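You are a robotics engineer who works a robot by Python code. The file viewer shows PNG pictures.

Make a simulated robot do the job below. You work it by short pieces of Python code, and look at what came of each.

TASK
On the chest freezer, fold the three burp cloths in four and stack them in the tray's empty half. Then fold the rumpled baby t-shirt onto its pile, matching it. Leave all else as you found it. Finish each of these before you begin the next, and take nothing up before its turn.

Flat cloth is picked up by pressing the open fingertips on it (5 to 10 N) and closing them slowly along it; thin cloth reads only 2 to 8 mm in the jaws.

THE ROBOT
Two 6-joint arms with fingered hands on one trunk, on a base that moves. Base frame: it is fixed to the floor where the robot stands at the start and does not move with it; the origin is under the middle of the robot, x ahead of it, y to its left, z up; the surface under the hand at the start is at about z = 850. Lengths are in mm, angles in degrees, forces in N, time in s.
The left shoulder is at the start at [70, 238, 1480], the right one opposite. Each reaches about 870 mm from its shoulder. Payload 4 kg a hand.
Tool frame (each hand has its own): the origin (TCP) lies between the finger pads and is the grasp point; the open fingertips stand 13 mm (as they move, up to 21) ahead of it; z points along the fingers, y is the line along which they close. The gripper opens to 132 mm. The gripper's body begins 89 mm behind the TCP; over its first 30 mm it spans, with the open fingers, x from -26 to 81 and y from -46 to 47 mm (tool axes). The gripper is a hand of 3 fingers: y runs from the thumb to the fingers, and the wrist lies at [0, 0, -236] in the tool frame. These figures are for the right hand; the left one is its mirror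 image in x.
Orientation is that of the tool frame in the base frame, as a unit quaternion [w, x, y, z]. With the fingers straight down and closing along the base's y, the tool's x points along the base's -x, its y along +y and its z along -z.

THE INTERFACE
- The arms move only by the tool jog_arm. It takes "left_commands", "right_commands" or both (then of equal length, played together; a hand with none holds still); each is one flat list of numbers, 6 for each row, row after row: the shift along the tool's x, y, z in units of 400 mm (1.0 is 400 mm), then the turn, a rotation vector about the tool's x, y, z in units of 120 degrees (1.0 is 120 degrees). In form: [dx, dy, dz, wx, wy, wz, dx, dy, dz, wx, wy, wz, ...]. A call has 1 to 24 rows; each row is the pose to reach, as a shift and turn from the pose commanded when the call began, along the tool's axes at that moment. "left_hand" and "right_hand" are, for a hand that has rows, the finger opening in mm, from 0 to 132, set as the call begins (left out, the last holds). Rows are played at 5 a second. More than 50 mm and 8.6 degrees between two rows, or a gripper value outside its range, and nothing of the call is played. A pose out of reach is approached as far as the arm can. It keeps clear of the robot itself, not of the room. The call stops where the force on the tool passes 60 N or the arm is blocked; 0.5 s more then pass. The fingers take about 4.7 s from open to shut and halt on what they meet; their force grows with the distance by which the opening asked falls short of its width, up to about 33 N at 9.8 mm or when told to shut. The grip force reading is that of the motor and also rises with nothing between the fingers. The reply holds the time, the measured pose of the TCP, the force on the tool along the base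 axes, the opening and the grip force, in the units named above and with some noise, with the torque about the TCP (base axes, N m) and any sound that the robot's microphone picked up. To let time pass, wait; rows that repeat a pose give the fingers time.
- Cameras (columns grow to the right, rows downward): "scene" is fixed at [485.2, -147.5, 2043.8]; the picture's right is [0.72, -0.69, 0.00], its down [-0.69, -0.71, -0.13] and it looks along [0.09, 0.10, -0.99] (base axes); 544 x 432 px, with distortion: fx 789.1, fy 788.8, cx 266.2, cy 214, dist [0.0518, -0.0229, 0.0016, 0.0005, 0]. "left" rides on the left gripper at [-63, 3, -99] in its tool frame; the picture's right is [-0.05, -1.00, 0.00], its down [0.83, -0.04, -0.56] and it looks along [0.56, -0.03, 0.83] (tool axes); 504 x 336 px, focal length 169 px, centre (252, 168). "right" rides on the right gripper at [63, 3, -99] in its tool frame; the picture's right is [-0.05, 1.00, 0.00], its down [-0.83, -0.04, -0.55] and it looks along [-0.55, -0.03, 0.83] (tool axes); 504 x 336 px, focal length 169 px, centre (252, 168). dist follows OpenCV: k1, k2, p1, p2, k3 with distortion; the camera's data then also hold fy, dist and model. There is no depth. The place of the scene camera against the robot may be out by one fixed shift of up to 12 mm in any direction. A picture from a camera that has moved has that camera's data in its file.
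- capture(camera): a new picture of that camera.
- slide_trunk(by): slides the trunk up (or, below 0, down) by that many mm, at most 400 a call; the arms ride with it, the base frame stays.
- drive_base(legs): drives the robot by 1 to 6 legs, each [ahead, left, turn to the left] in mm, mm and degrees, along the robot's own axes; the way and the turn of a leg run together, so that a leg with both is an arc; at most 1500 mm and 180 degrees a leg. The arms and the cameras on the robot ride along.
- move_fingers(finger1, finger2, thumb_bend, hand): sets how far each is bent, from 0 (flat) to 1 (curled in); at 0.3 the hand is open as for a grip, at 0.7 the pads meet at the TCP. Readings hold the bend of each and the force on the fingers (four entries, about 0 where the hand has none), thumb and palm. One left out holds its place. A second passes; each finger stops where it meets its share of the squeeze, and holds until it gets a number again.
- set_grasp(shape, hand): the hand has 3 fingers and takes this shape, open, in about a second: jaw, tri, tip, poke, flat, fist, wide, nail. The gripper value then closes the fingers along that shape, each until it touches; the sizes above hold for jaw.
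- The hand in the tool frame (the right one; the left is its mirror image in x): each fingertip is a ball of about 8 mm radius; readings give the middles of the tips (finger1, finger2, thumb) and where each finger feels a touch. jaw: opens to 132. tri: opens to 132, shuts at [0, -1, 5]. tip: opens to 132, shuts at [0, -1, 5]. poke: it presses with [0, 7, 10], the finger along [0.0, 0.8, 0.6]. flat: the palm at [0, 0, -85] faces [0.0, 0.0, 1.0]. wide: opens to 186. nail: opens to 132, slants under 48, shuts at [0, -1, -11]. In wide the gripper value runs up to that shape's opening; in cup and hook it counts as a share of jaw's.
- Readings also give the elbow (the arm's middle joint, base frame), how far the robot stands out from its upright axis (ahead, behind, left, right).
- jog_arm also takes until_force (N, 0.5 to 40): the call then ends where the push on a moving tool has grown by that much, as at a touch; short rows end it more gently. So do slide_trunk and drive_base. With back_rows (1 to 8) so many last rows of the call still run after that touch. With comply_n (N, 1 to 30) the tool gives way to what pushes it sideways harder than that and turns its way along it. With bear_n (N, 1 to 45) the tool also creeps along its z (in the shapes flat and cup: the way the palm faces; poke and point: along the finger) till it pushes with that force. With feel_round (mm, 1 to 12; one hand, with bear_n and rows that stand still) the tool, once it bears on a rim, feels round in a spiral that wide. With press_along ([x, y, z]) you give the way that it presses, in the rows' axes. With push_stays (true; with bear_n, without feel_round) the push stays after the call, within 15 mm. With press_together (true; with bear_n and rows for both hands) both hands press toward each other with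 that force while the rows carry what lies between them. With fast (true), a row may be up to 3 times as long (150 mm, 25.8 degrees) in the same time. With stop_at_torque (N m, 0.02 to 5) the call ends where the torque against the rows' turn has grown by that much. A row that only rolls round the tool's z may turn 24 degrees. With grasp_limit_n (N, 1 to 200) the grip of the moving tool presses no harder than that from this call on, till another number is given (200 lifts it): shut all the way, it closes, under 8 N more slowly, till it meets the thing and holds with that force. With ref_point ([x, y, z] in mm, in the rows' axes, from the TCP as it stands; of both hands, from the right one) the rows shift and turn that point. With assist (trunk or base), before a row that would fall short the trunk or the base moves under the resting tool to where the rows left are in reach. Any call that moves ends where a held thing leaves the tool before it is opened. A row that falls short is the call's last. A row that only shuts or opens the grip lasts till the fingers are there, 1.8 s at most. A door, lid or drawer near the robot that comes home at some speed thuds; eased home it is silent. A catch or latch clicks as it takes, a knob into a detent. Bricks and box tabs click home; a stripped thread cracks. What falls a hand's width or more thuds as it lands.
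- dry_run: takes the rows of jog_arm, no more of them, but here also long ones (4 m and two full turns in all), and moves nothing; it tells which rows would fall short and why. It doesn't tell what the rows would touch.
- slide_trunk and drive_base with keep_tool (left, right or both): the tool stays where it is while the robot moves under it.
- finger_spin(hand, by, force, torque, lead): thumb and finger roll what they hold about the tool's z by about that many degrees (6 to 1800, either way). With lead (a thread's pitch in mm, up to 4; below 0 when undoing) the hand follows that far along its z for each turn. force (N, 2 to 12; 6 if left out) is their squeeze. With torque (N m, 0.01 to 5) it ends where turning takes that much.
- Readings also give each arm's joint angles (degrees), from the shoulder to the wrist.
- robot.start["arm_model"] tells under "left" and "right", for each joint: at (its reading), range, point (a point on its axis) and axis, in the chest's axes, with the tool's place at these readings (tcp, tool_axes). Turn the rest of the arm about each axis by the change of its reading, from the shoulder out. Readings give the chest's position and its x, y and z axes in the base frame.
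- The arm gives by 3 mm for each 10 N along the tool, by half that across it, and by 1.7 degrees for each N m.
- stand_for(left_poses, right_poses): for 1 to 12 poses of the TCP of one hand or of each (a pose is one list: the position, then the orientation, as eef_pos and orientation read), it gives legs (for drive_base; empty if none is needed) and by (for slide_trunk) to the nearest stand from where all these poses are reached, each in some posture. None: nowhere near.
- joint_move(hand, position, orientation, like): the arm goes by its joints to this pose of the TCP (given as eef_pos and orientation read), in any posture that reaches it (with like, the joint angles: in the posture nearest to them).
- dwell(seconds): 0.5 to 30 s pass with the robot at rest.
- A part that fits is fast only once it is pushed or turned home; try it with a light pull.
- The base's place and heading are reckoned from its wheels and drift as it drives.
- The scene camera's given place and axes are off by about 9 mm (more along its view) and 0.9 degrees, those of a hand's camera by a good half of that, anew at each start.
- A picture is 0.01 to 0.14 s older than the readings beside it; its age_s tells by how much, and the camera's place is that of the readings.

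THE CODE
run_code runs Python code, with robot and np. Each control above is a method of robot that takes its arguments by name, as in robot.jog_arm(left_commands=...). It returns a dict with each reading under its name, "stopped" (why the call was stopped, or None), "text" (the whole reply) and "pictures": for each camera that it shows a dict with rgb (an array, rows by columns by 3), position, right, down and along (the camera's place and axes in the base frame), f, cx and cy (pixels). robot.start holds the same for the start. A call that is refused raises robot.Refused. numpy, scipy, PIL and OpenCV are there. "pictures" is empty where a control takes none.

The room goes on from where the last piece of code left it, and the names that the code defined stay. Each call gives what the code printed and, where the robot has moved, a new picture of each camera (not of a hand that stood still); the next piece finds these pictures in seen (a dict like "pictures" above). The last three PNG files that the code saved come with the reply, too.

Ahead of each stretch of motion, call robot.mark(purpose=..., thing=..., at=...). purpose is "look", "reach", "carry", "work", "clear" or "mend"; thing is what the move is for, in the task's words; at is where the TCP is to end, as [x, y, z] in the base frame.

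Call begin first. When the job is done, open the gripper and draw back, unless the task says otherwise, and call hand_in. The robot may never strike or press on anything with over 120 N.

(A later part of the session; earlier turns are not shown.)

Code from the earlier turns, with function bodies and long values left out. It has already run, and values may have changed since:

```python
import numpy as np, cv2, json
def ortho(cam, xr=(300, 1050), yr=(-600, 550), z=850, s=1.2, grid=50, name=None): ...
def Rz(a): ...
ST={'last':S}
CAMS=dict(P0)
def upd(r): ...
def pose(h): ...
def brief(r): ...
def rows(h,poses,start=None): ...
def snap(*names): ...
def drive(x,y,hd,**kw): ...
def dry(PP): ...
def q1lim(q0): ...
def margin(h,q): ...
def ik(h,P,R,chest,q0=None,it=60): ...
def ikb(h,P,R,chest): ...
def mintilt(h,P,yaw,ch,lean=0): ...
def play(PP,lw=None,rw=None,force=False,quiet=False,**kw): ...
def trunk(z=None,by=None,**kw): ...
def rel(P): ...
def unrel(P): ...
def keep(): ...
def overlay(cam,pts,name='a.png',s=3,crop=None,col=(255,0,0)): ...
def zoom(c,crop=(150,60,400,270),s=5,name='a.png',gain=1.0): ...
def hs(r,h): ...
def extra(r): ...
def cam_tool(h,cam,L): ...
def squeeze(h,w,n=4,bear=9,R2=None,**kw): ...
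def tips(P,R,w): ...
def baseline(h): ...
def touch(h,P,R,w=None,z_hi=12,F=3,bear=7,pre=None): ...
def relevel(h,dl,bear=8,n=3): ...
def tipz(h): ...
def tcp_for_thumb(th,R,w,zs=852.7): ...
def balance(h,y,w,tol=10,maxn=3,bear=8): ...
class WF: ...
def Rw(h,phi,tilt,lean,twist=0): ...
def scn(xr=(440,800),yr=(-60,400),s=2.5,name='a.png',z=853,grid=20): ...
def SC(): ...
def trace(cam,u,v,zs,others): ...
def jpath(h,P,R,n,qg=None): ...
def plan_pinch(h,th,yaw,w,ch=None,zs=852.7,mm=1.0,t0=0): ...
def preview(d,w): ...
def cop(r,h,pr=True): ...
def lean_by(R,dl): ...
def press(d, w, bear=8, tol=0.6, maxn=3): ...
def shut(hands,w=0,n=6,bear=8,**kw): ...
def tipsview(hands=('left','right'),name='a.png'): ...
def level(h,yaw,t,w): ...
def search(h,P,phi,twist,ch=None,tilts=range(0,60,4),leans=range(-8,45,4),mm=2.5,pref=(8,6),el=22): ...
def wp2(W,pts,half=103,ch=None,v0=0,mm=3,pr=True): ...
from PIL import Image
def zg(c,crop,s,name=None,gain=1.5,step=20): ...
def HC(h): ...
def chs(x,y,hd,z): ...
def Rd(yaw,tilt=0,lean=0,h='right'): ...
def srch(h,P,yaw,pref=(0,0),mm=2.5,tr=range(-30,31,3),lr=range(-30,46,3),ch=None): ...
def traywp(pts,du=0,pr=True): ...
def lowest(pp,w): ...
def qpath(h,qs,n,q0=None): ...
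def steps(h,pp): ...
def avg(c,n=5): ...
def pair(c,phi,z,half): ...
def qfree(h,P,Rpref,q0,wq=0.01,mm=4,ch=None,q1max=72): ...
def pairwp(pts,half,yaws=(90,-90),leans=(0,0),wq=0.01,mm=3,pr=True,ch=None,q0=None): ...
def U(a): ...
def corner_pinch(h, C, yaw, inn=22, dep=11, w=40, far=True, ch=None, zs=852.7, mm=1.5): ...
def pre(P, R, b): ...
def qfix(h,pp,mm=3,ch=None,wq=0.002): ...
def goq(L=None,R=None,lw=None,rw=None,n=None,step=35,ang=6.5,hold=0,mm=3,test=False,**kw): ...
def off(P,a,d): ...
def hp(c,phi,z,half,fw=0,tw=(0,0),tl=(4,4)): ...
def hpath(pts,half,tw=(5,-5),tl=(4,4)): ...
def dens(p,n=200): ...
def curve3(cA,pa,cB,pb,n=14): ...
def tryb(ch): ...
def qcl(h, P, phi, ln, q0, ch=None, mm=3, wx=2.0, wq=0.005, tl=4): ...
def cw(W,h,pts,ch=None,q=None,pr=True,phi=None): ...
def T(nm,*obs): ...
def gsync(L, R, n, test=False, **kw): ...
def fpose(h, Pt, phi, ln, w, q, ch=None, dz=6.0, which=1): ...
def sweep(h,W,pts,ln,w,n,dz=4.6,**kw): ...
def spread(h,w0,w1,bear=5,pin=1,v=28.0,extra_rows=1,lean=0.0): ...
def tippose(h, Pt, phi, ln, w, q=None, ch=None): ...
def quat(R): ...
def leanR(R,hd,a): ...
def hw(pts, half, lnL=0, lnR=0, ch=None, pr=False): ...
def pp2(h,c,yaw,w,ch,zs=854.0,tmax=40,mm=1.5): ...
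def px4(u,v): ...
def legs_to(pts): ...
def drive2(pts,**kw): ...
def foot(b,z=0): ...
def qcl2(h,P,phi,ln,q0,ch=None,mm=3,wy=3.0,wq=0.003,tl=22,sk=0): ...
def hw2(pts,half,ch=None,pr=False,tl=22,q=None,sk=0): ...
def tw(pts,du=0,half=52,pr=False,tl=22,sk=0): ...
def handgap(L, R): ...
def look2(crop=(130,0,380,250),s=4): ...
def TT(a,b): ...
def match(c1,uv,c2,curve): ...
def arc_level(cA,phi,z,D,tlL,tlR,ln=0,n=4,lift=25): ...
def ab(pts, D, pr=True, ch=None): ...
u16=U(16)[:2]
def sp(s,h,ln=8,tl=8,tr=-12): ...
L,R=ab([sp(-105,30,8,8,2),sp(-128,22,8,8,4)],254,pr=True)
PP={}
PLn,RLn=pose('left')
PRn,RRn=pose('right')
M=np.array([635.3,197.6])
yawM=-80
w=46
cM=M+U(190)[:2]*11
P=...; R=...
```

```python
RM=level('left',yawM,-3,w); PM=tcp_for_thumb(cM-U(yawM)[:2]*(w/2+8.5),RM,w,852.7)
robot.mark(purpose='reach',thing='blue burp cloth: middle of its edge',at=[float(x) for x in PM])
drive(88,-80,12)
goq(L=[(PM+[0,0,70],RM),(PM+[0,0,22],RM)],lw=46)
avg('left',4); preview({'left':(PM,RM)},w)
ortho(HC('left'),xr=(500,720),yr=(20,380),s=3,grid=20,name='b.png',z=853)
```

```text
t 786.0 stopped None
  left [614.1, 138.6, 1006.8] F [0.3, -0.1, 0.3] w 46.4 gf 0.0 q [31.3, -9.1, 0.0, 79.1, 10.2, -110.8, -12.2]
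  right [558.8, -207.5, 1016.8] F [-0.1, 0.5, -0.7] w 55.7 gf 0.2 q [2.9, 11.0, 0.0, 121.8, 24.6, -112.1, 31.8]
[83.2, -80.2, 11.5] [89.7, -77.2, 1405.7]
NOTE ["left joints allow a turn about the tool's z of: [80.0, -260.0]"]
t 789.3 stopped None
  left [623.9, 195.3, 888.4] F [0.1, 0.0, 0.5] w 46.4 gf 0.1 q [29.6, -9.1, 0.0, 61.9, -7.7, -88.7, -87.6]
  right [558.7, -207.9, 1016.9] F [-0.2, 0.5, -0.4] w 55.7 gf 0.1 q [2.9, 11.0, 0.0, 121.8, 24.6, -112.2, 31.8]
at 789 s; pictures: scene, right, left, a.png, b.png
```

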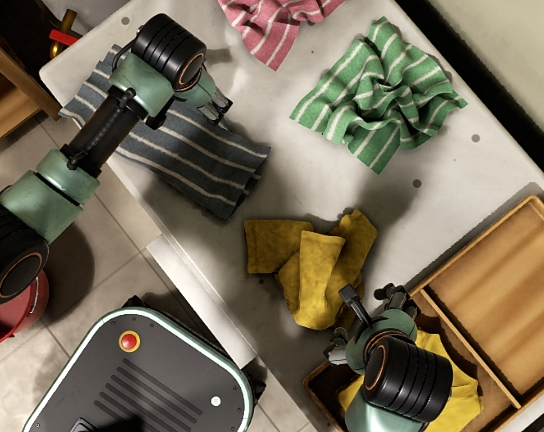

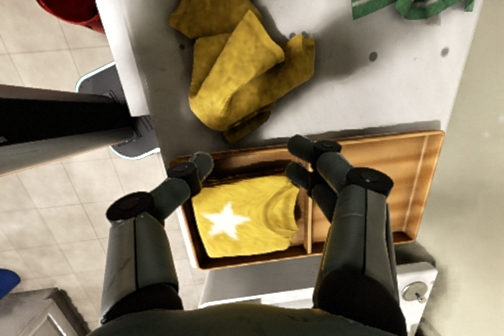

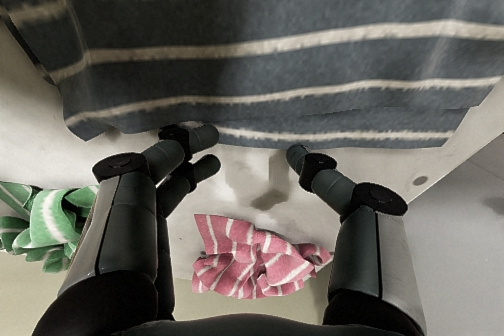

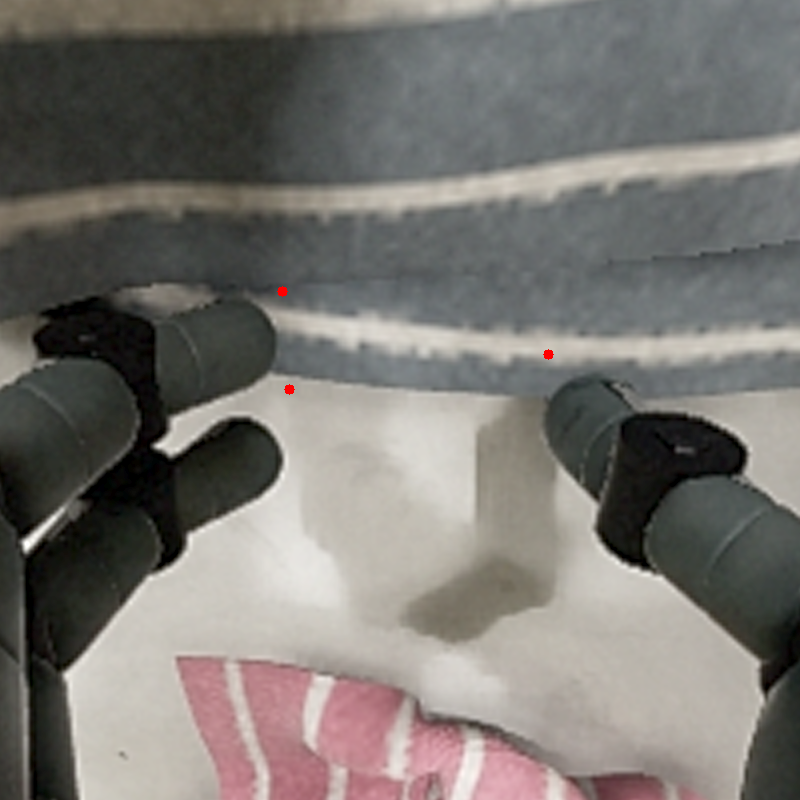

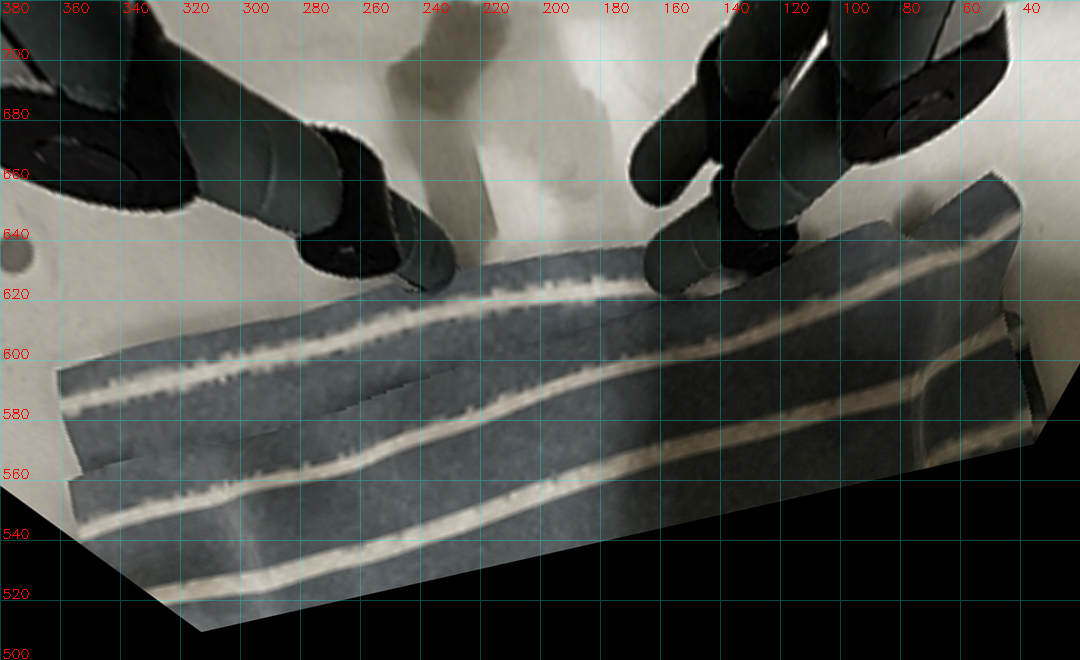

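```python
yawM=-76; RM=level('left',yawM,-3,46); PM=tcp_for_thumb(np.array([618.5,232.0]),RM,46,852.7); print(tips(PM,RM,46).round(1))
robot.mark(purpose='work',thing='blue burp cloth: pinch the middle of its edge',at=[float(x) for x in PM])
ys=press({'left':(PM,RM)},46,bear=8)
r=shut(['left'],18,5,bear=8,grasp_limit_n=15)
r=shut(['left'],0,4,bear=6,grasp_limit_n=15)
avg('left',3); zg(CAMS['left'],(130,40,380,240),4,'a.png',1.8)
```

```text
[[645.2 173.7 861.9]
 [622.4 168.  860.7]
 [618.5 232.  862.3]]
   left cop 27.4 Fz -8.8 z 865.6 lean 0.4 w 46.5 ff [0.1, 0.0, 0.0, 0.0, 0.0, 0.0]
   left cop 25.7 Fz -7.2 z 865.7 lean 1.2 w 46.0 ff [0.0, 0.1, 0.0, 0.0, 0.0, 0.0]
   left cop -18.5 Fz -7.2 z 865.8 lean 1.6 w 46.0 ff [0.0, 0.1, 0.1, 0.1, 0.0, 0.1]
[] 794.9
left [627.0, 200.8, 862.6] F [-0.7, -1.0, 10.0] w 11.0 gf 2.3 ff [0.0, 0.0, 0.0, 0.0, 0.0, 0.0] tips [[-12.4, 7.3, 2.3], [11.9, 11.7, 3.7], [0.4, -7.4, 1.1]] touch None
[] 796.4
left [626.9, 201.3, 863.0] F [-0.5, -0.1, 7.8] w 4.9 gf 15.8 ff [0.0, 0.0, 0.0, 0.0, 0.0, 0.1] tips [[-11.6, 7.4, 3.0], [11.7, 1.6, 1.9], [-0.5, -3.8, 1.6]] touch None
at 796 s; pictures: scene, left, a.png
```

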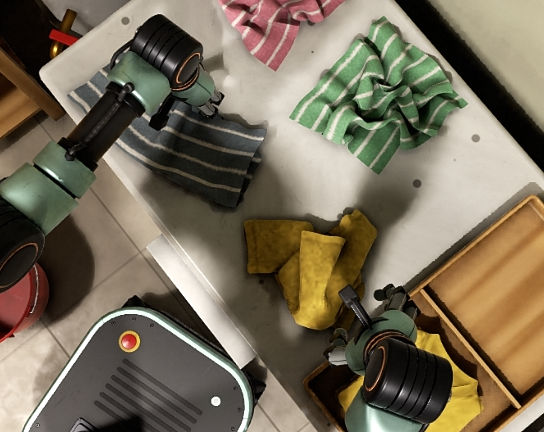

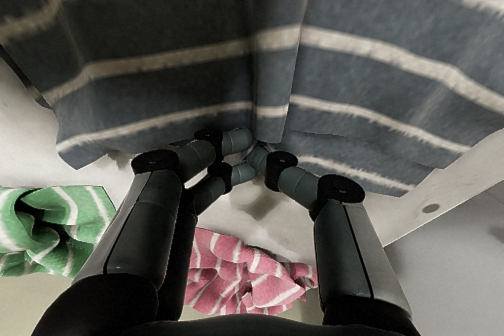

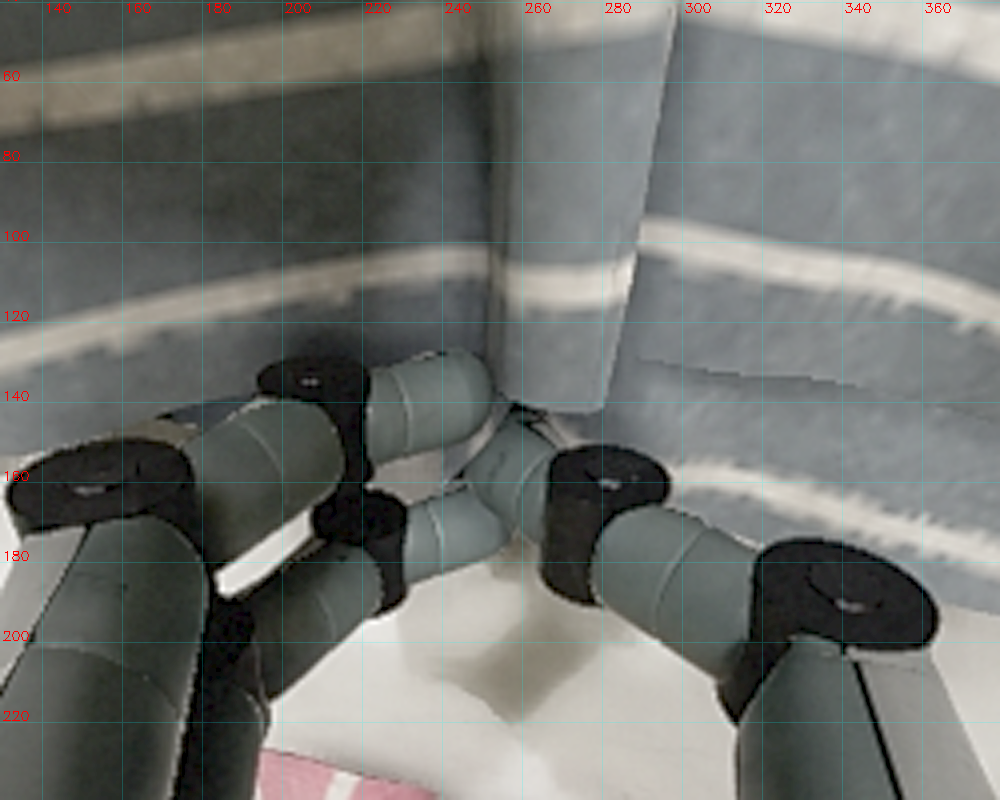

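```python
q=np.array(ST['last']['left_joint angles']); Lp=[]
for x,y,z,phi,tl in [(622,202,910,-76,0),(605,210,990,-65,0)]:
    q,p,r_=qcl2('left',np.array([x,y,z],float),phi,0,q,tl=tl); Lp.append((p,r_)); print(p.round(),q.round(),(Rz(-phi)@r_[:,2]).round(2))
robot.mark(purpose='work',thing='blue burp cloth: lift by the middle of its edge',at=[605,210,990])
goq(L=Lp,step=20)
avg('left',3); avg('scene',3); Image.fromarray(np.hstack([zg(CAMS['left'],(130,40,380,240),4,None,1.8),zg(CAMS['scene'],(60,20,300,220),4,None,1.6)])).save('a.png')
```

```text
[622. 202. 910.] [ 33.  -8.   0.  61.  -7. -94. -84.] [ 0. -0. -1.]
[605. 210. 990.] [  31.   -8.    0.   78.   -7. -109.  -75.] [-0. -0. -1.]
NOTE ["left joints allow a turn about the tool's z of: [90.0, -240.0]"]
t 798.5 stopped None
  left [604.2, 209.7, 987.0] F [-0.4, 0.0, -0.1] w 2.7 gf 15.2 q [30.2, -8.7, 0.0, 79.2, -7.8, -109.2, -75.0]
  right [558.8, -207.9, 1016.9] F [-0.1, 0.2, -0.5] w 55.7 gf 0.0 q [3.0, 11.0, 0.0, 121.8, 24.6, -112.2, 31.8]
at 799 s; pictures: scene, left, a.png
```

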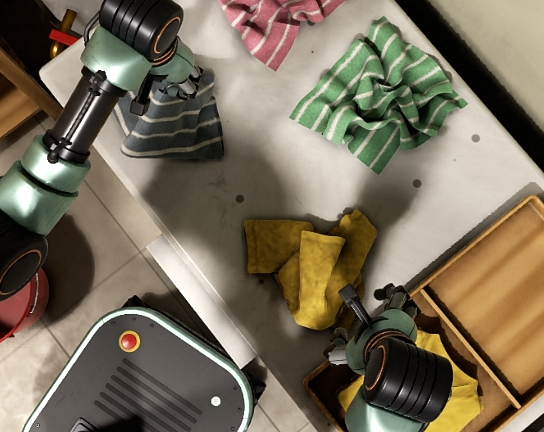

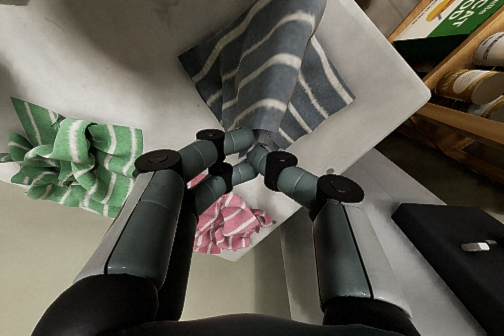

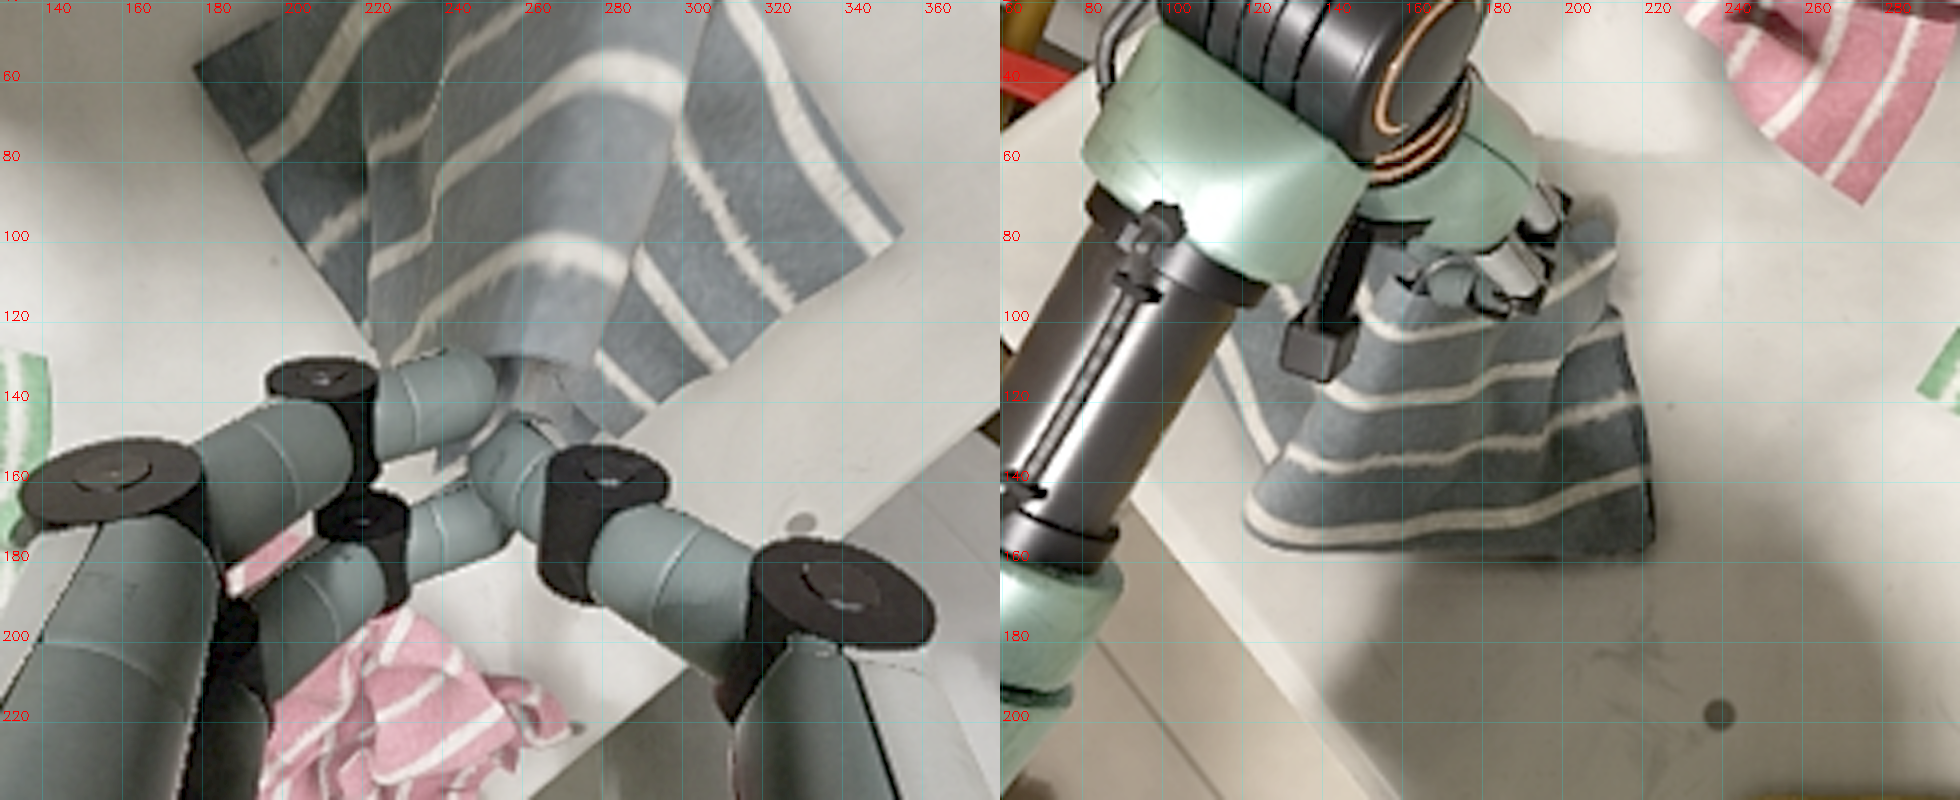

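```python
q=np.array(ST['last']['left_joint angles']); Lp=[]
for x,y,z,phi,tl in [(590,235,1060,-40,0),(570,260,1130,-5,0)]:
    q,p,r_=qcl2('left',np.array([x,y,z],float),phi,0,q,tl=tl); Lp.append((p,r_)); print(p.round(),q.round(),(Rz(-phi)@r_[:,2]).round(2),(Rz(-phi)@r_[:,1]).round(2))
robot.mark(purpose='work',thing='blue burp cloth: lift by the middle of its edge',at=[570,260,1130])
goq(L=Lp,step=30)
avg('left',3); avg('scene',3); Image.fromarray(np.hstack([zg(CAMS['left'],(130,0,380,240),4,None,1.8),zg(CAMS['scene'],(40,0,280,240),4,None,1.6)])).save('a.png')
```

```text
[ 590.  235. 1060.] [  24.   -8.    0.  101.  -11. -112.  -54.] [ 0.11  0.21 -0.97] [ 0.99 -0.    0.11]
[ 572.  261. 1129.] [  21.   -8.    0.  119.  -15. -112.  -21.] [ 0.39  0.22 -0.89] [0.91 0.   0.4 ]
left dev max 1 end 0 (np.float64(17.0), np.float64(7.3))
NOTE ["left joints allow a turn about the tool's z of: [150.0, -190.0]"]
t 801.7 stopped None
  left [572.0, 260.9, 1129.4] F [0.0, 0.0, 0.3] w 2.7 gf 14.9 q [21.1, -8.7, 0.0, 118.7, -15.7, -112.7, -22.2]
  right [558.7, -208.0, 1016.8] F [0.1, 0.2, -0.5] w 55.7 gf 0.1 q [3.0, 11.0, 0.0, 121.7, 24.6, -112.2, 31.7]
at 803 s; pictures: scene, left, a.png
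```

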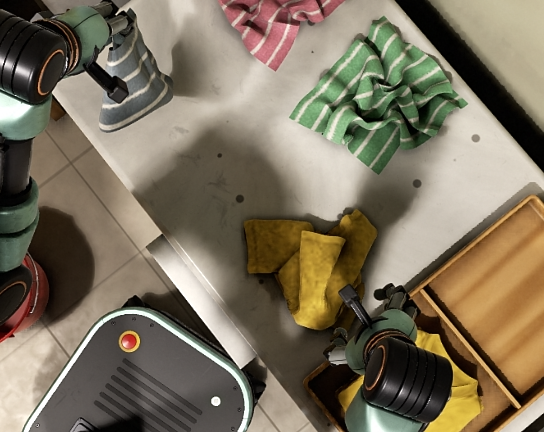

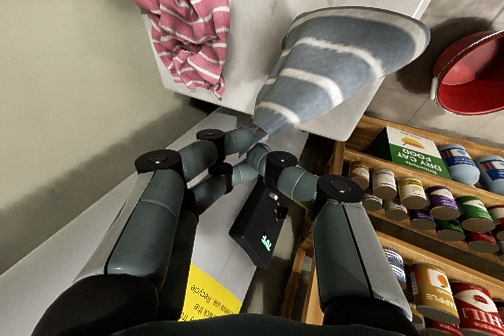

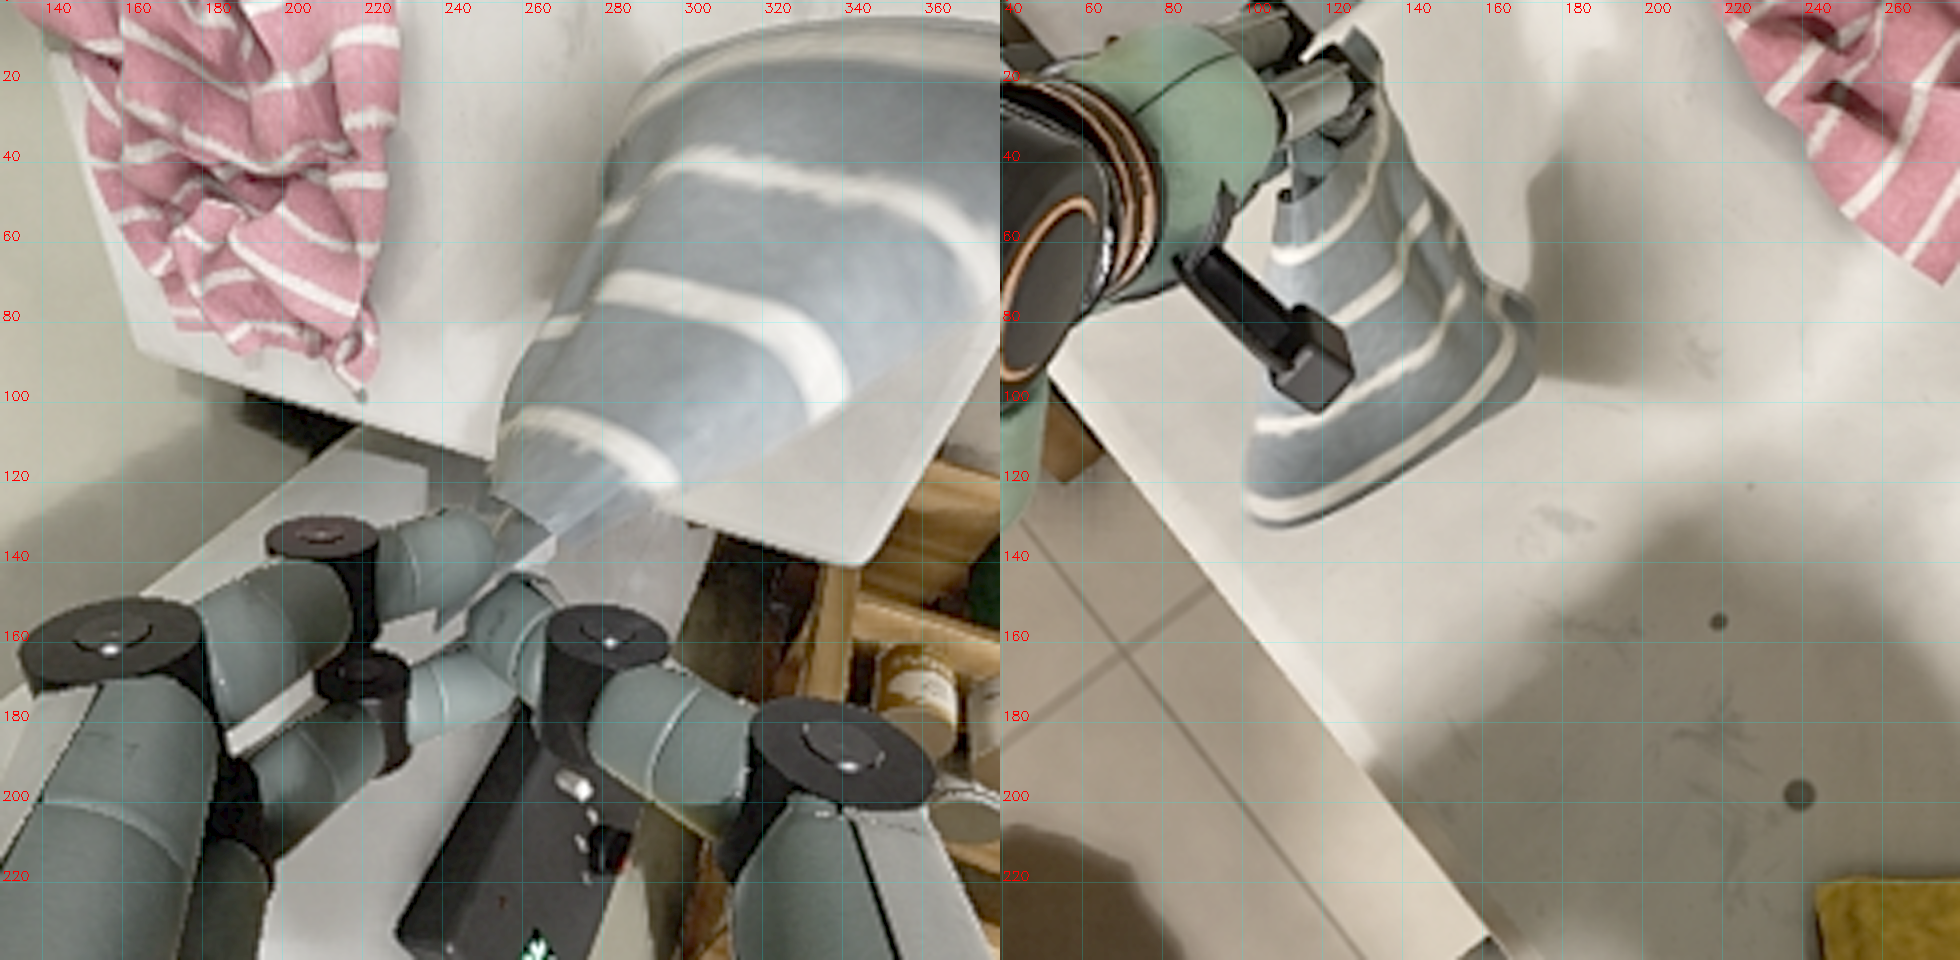

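```python
P,R_=pose('left'); d=np.r_[U(60)[:2],0]
seq=[(-45,-30),(40,10),(40,10),(-50,-45),(40,10),(40,10),(-50,-45),(40,10),(0,0),(0,0)]
pp=[(P+d*a+[0,0,z],R_) for a,z in seq]
robot.mark(purpose='mend',thing='blue burp cloth: shake it open',at=[float(x) for x in P])
r=upd(robot.jog_arm(left_commands=rows('left',pp),fast=True)); brief(r); print(extra(r))
avg('left',3); avg('scene',3); Image.fromarray(np.hstack([zg(CAMS['left'],(130,0,380,240),4,None,1.8),zg(CAMS['scene'],(40,0,280,240),4,None,1.6)])).save('a.png')
```

```text
t 803.2 stopped None
  left [569.9, 256.6, 1126.5] F [-0.1, 0.1, 0.2] w 2.7 gf 14.9 q [20.3, -9.8, 0.0, 119.2, -16.8, -112.2, -22.8]
  right [558.6, -208.2, 1016.8] F [0.1, 0.4, -0.8] w 55.7 gf 0.1 q [3.0, 11.0, 0.0, 121.7, 24.6, -112.2, 31.7]
["left hand out of reach, approached as far as the arm can: row 1 (row 1: the arm would meet the robot's body; short by 49.0 mm and 0.0 degrees)"]
at 804 s; pictures: scene, left, a.png
```

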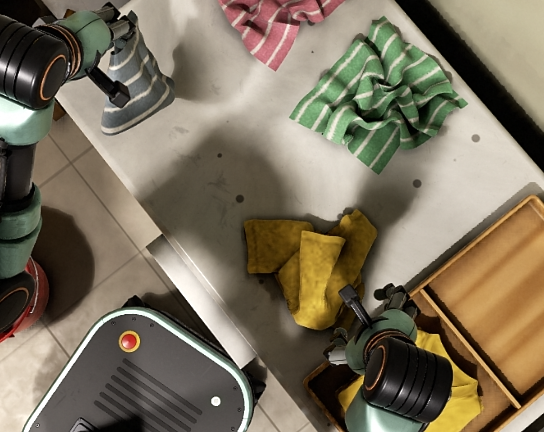

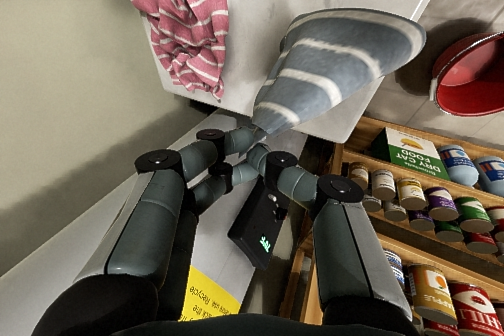

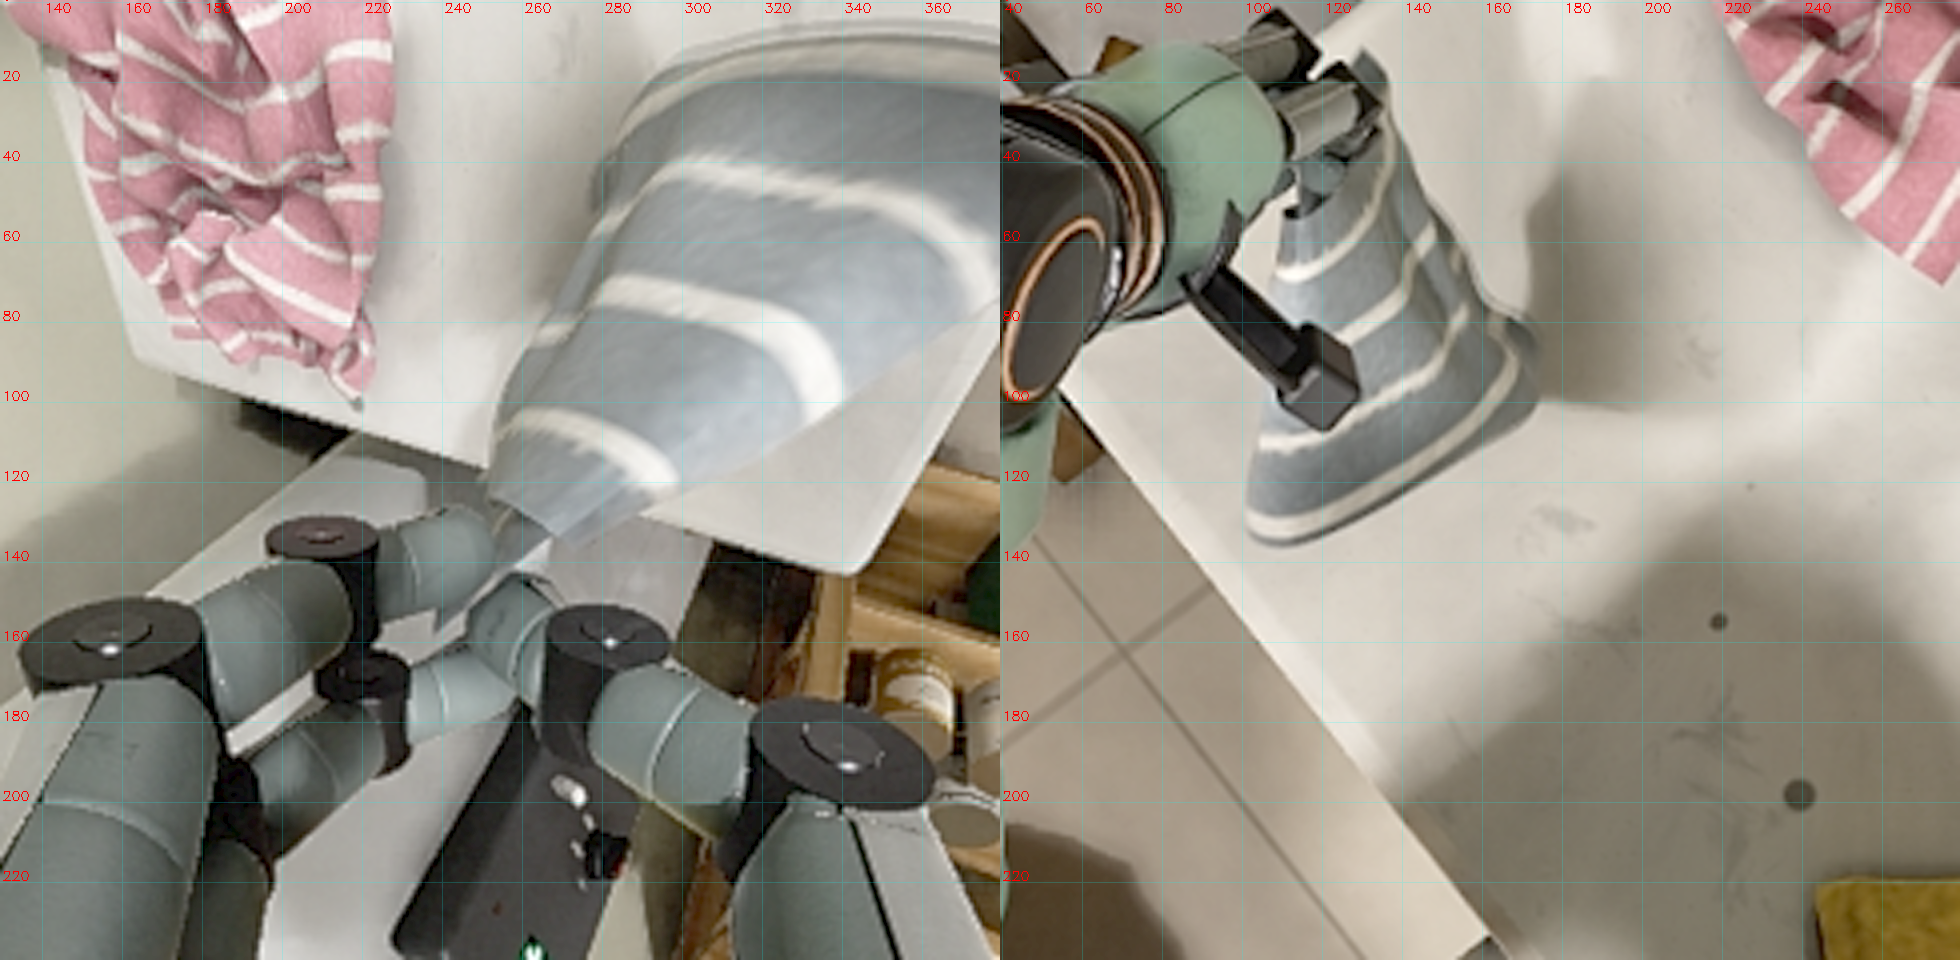

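```python
q,p,r_=qcl2('left',np.array([575,255,1115.]),5,0,ST['last']['left_joint angles'],tl=15); print(q.round(),r_[:,2].round(2))
robot.mark(purpose='mend',thing='blue burp cloth: shake it open',at=[575,255,1150])
goq(L=[(p,r_)])
drive(88,-80,26,keep_tool='left'); trunk(1440)
P,R_=pose('left'); print(P,R_[:,2])
for az in (26,60,100):
    d=np.r_[U(az)[:2],0]
    pp=[(P+d*a+[0,0,z],R_) for a,z in [(-45,-45),(45,0),(0,0)]]
    print(az,dry({'left':pp})['text'][:300])
```

```text
[  27.   19.    0.  101.   47. -112.    8.] [ 0.27 -0.38 -0.89]
left dev max 5 end 0 (np.float64(2.6), np.float64(9.0))
left dev max 5 end 0 (np.float64(2.0), np.float64(7.0))
NOTE ["left joints allow a turn about the tool's z of: [180.0, -160.0]"]
t 806.5 stopped None
  left [575.3, 256.0, 1115.5] F [0.0, -0.3, 0.3] w 2.5 gf 14.2 q [27.3, 18.3, 0.0, 102.4, 47.0, -112.3, 8.6]
  right [558.7, -207.3, 1016.9] F [0.0, 0.5, -0.5] w 55.7 gf 0.0 q [2.9, 11.0, 0.0, 121.8, 24.6, -112.2, 31.7]
t 808.1 stopped None
  left [575.1, 255.6, 1114.2] F [0.5, -0.1, 0.3] w 2.5 gf 15.1 q [31.2, 7.8, 0.0, 97.9, 37.2, -115.3, 1.9]
  right [569.8, -164.7, 1016.7] F [-0.1, 0.3, -0.8] w 55.7 gf 0.0 q [2.9, 11.0, 0.0, 121.8, 24.6, -112.2, 31.7]
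[90.0, -82.0, 17.0] [91.0, -76.9, 1405.7]
chest [91.1, -76.5, 1440.2] None
[ 575.8  256.  1148. ] [ 0.27561211 -0.37141099 -0.88661821]
26 every row is in reach
left fingertips at the last pose, as now bent (base frame): [[582.0, 244.0, 1152.0], [578.0, 266.0, 1143.0], [571.0, 255.0, 1146.0]]
60 every row is in reach
left fingertips at the last pose, as now bent (base frame): [[582.0, 244.0, 1152.0], [578.0, 266.0, 1143.0], [571.0, 255.0, 1146.0]]
100 every row is in reach
left fingertips at the last pose, as now bent (base frame): [[582.0, 244.0, 1152.0], [578.0, 266.0, 1143.0], [571.0, 255.0, 1146.0]]
at 810 s; pictures: scene, right, left
```

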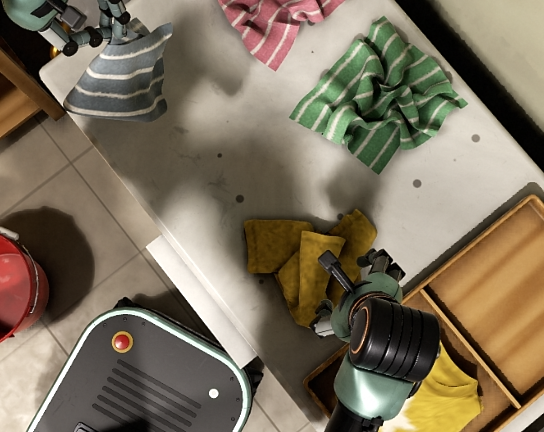

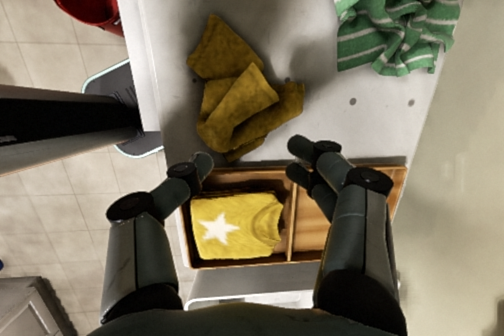

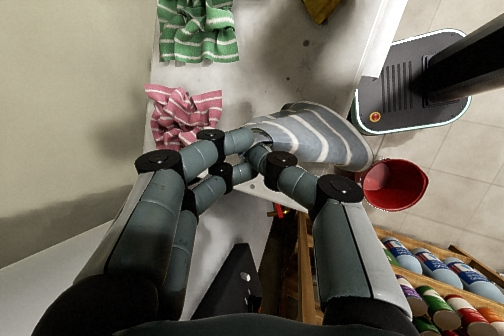

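```python
P,R_=pose('left'); d=np.r_[U(20)[:2],0]
seq=[(-45,-45),(45,0),(45,0),(-50,-50),(45,0),(45,0),(-50,-50),(45,0),(0,0),(0,0)]
pp=[(P+d*a+[0,0,z],R_) for a,z in seq]
r=upd(robot.jog_arm(left_commands=rows('left',pp),fast=True)); brief(r); print(extra(r))
avg('left',3); avg('scene',3); Image.fromarray(np.hstack([zg(CAMS['left'],(130,0,380,240),4,None,1.8),zg(CAMS['scene'],(40,0,280,240),4,None,1.6)])).save('a.png')
```

```text
t 814.3 stopped None
  left [573.8, 255.7, 1149.0] F [-0.1, -0.5, 0.3] w 2.5 gf 15.1 q [31.2, 7.9, 0.0, 97.8, 37.2, -115.2, 1.9]
  right [569.1, -164.6, 1051.0] F [0.4, 0.6, -0.5] w 55.7 gf 0.1 q [3.1, 10.9, 0.0, 121.5, 24.5, -112.1, 31.6]
[]
at 815 s; pictures: scene, a.png
```

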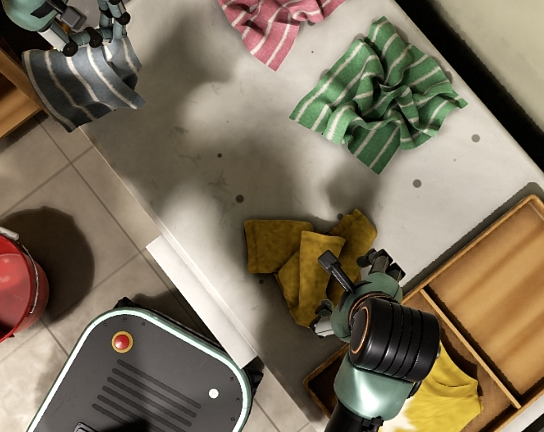

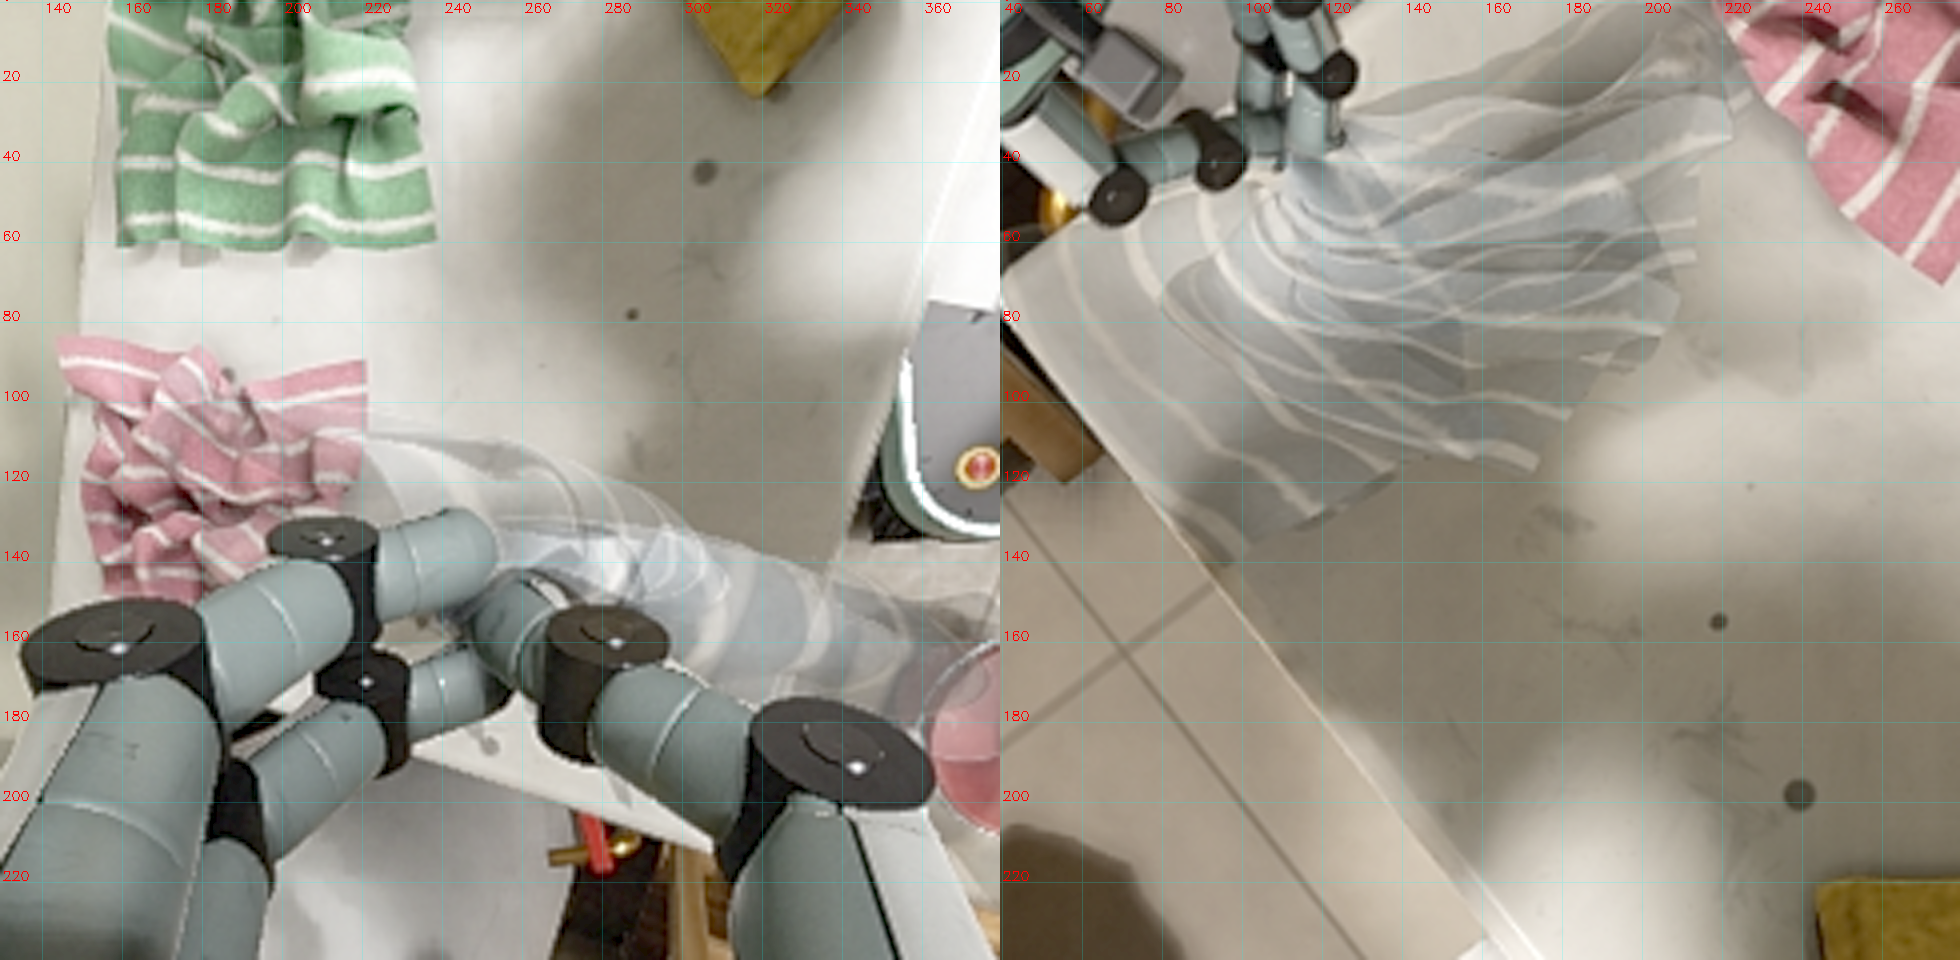

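```python
q,p,r_=qcl2('right',np.array([620,0,1010.]),22,0,ST['last']['right_joint angles'],tl=72); print(q.round(),p.round())
robot.mark(purpose='reach',thing='blue burp cloth: middle of the opposite edge',at=[620,0,1010])
goq(R=[(p,r_)],rw=56)
r=upd(robot.dwell(seconds=3))
snap('scene','right','left')
a=zg(CAMS['scene'],(40,0,240,170),5,None,1.4); b_=zg(CAMS['right'],(160,0,350,170),5,None,1.8)
Image.fromarray(np.hstack([a,b_])).save('a.png')
```

```text
[ 29.   7.   0.  49.  76. -95. -14.] [ 620.   -0. 1010.]
NOTE ["right joints allow a turn about the tool's z of: [180.0, -150.0]"]
t 818.0 stopped None
  left [575.0, 255.6, 1148.7] F [0.1, -0.1, 0.0] w 2.5 gf 15.5 q [31.0, 7.9, 0.0, 98.3, 37.2, -115.4, 2.0]
  right [620.2, 0.5, 1009.7] F [0.7, 1.6, 0.1] w 55.7 gf 0.1 q [28.2, 7.0, 0.0, 50.8, 76.3, -95.8, -13.4]
at 822 s; pictures: scene, right, a.png
```

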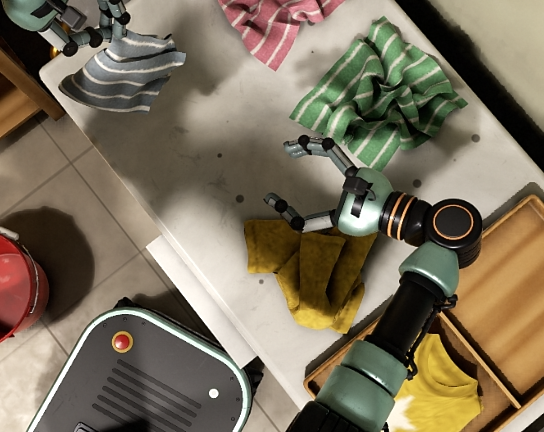

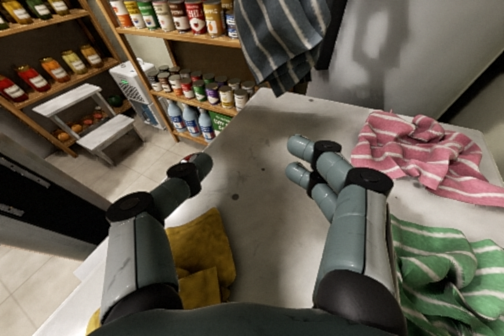

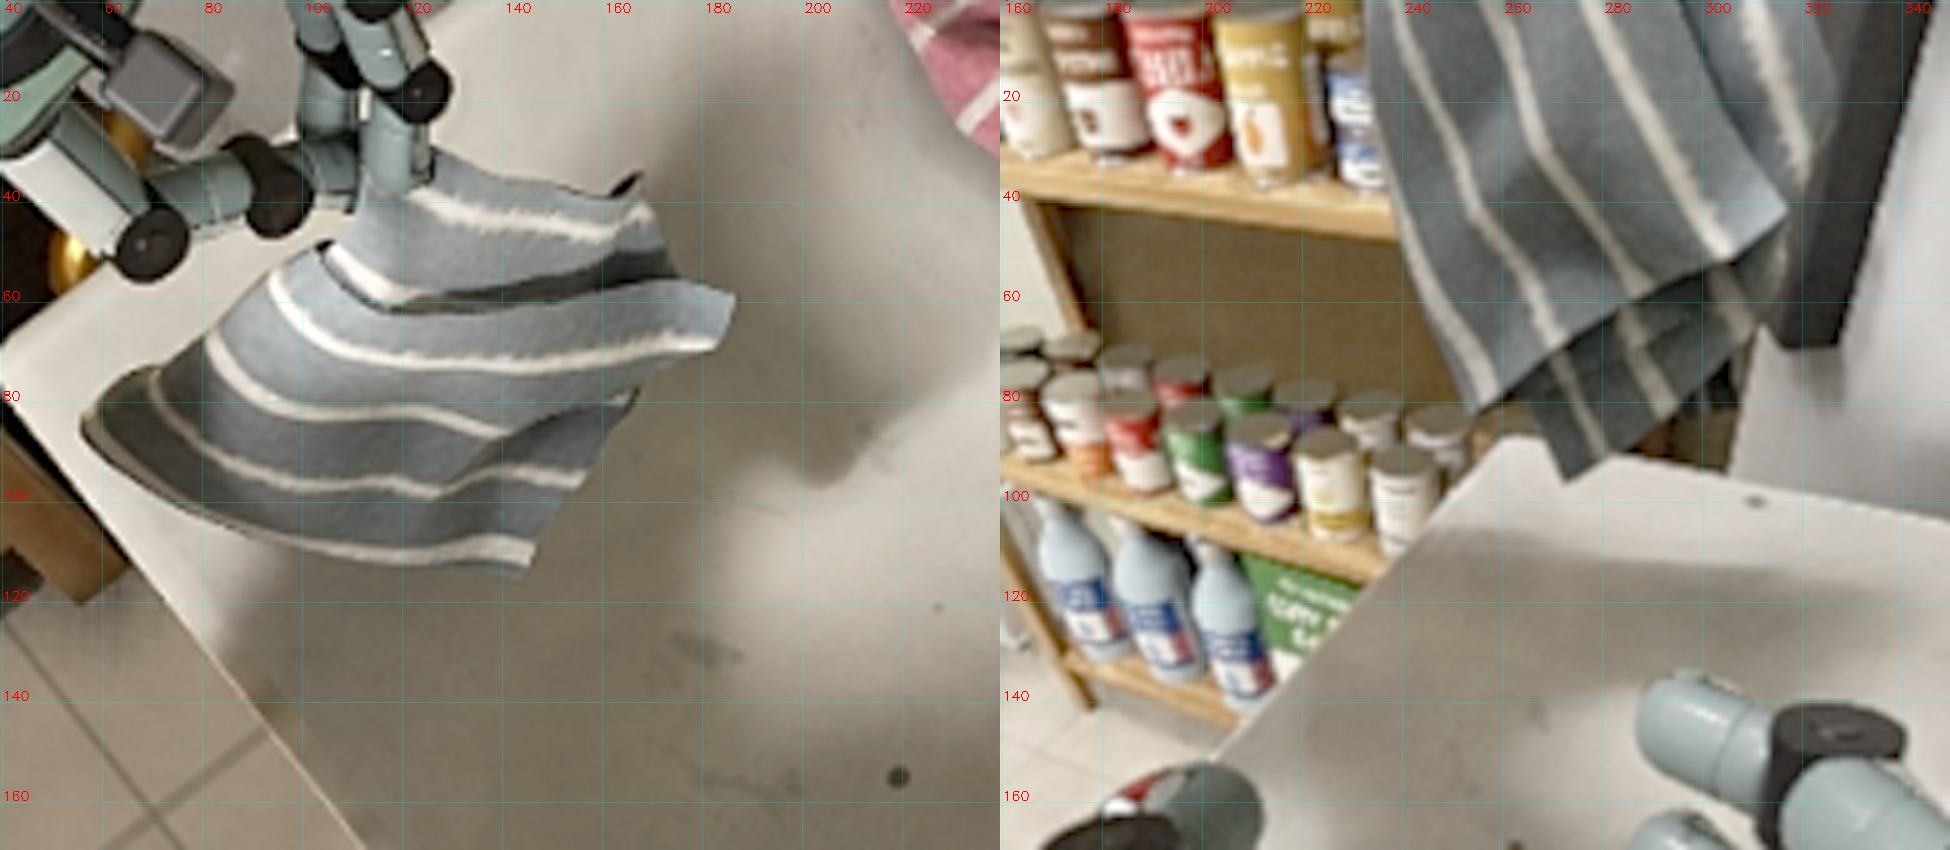

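```python
P,R_=pose('left'); d=np.r_[U(20)[:2],0]
seq=[(-50,-70),(45,0),(45,0)]*6+[(0,0),(0,0)]
seq=[(-50,-75),(45,0),(45,-5)]*6+[(10,0),(0,0)]
pp=[(P+d*a+[0,0,z],R_) for a,z in seq]
print(dry({'left':pp[:3]})['text'][:120])
robot.mark(purpose='mend',thing='blue burp cloth: shake it open',at=[float(x) for x in P])
r=upd(robot.jog_arm(left_commands=rows('left',pp),fast=True)); brief(r); print(extra(r))
r=upd(robot.dwell(seconds=4))
snap('scene','right','left')
a=zg(CAMS['scene'],(40,0,240,170),5,None,1.4); b_=zg(CAMS['right'],(160,0,350,170),5,None,1.8)
Image.fromarray(np.hstack([a,b_])).save('a.png')
```

```text
every row is in reach
left fingertips at the last pose, as now bent (base frame): [[625.0, 259.0, 1147.0], [620.0, 282.0
t 831.0 stopped None
  left [574.2, 256.0, 1148.4] F [0.0, -0.4, 0.3] w 2.5 gf 15.1 q [30.9, 8.0, 0.0, 98.5, 37.4, -115.4, 2.1]
  right [621.0, 0.2, 1009.7] F [0.8, 2.0, 0.1] w 55.7 gf 0.0 q [28.2, 7.1, 0.0, 50.9, 76.2, -95.7, -13.3]
[]
at 836 s; pictures: scene, a.png
```

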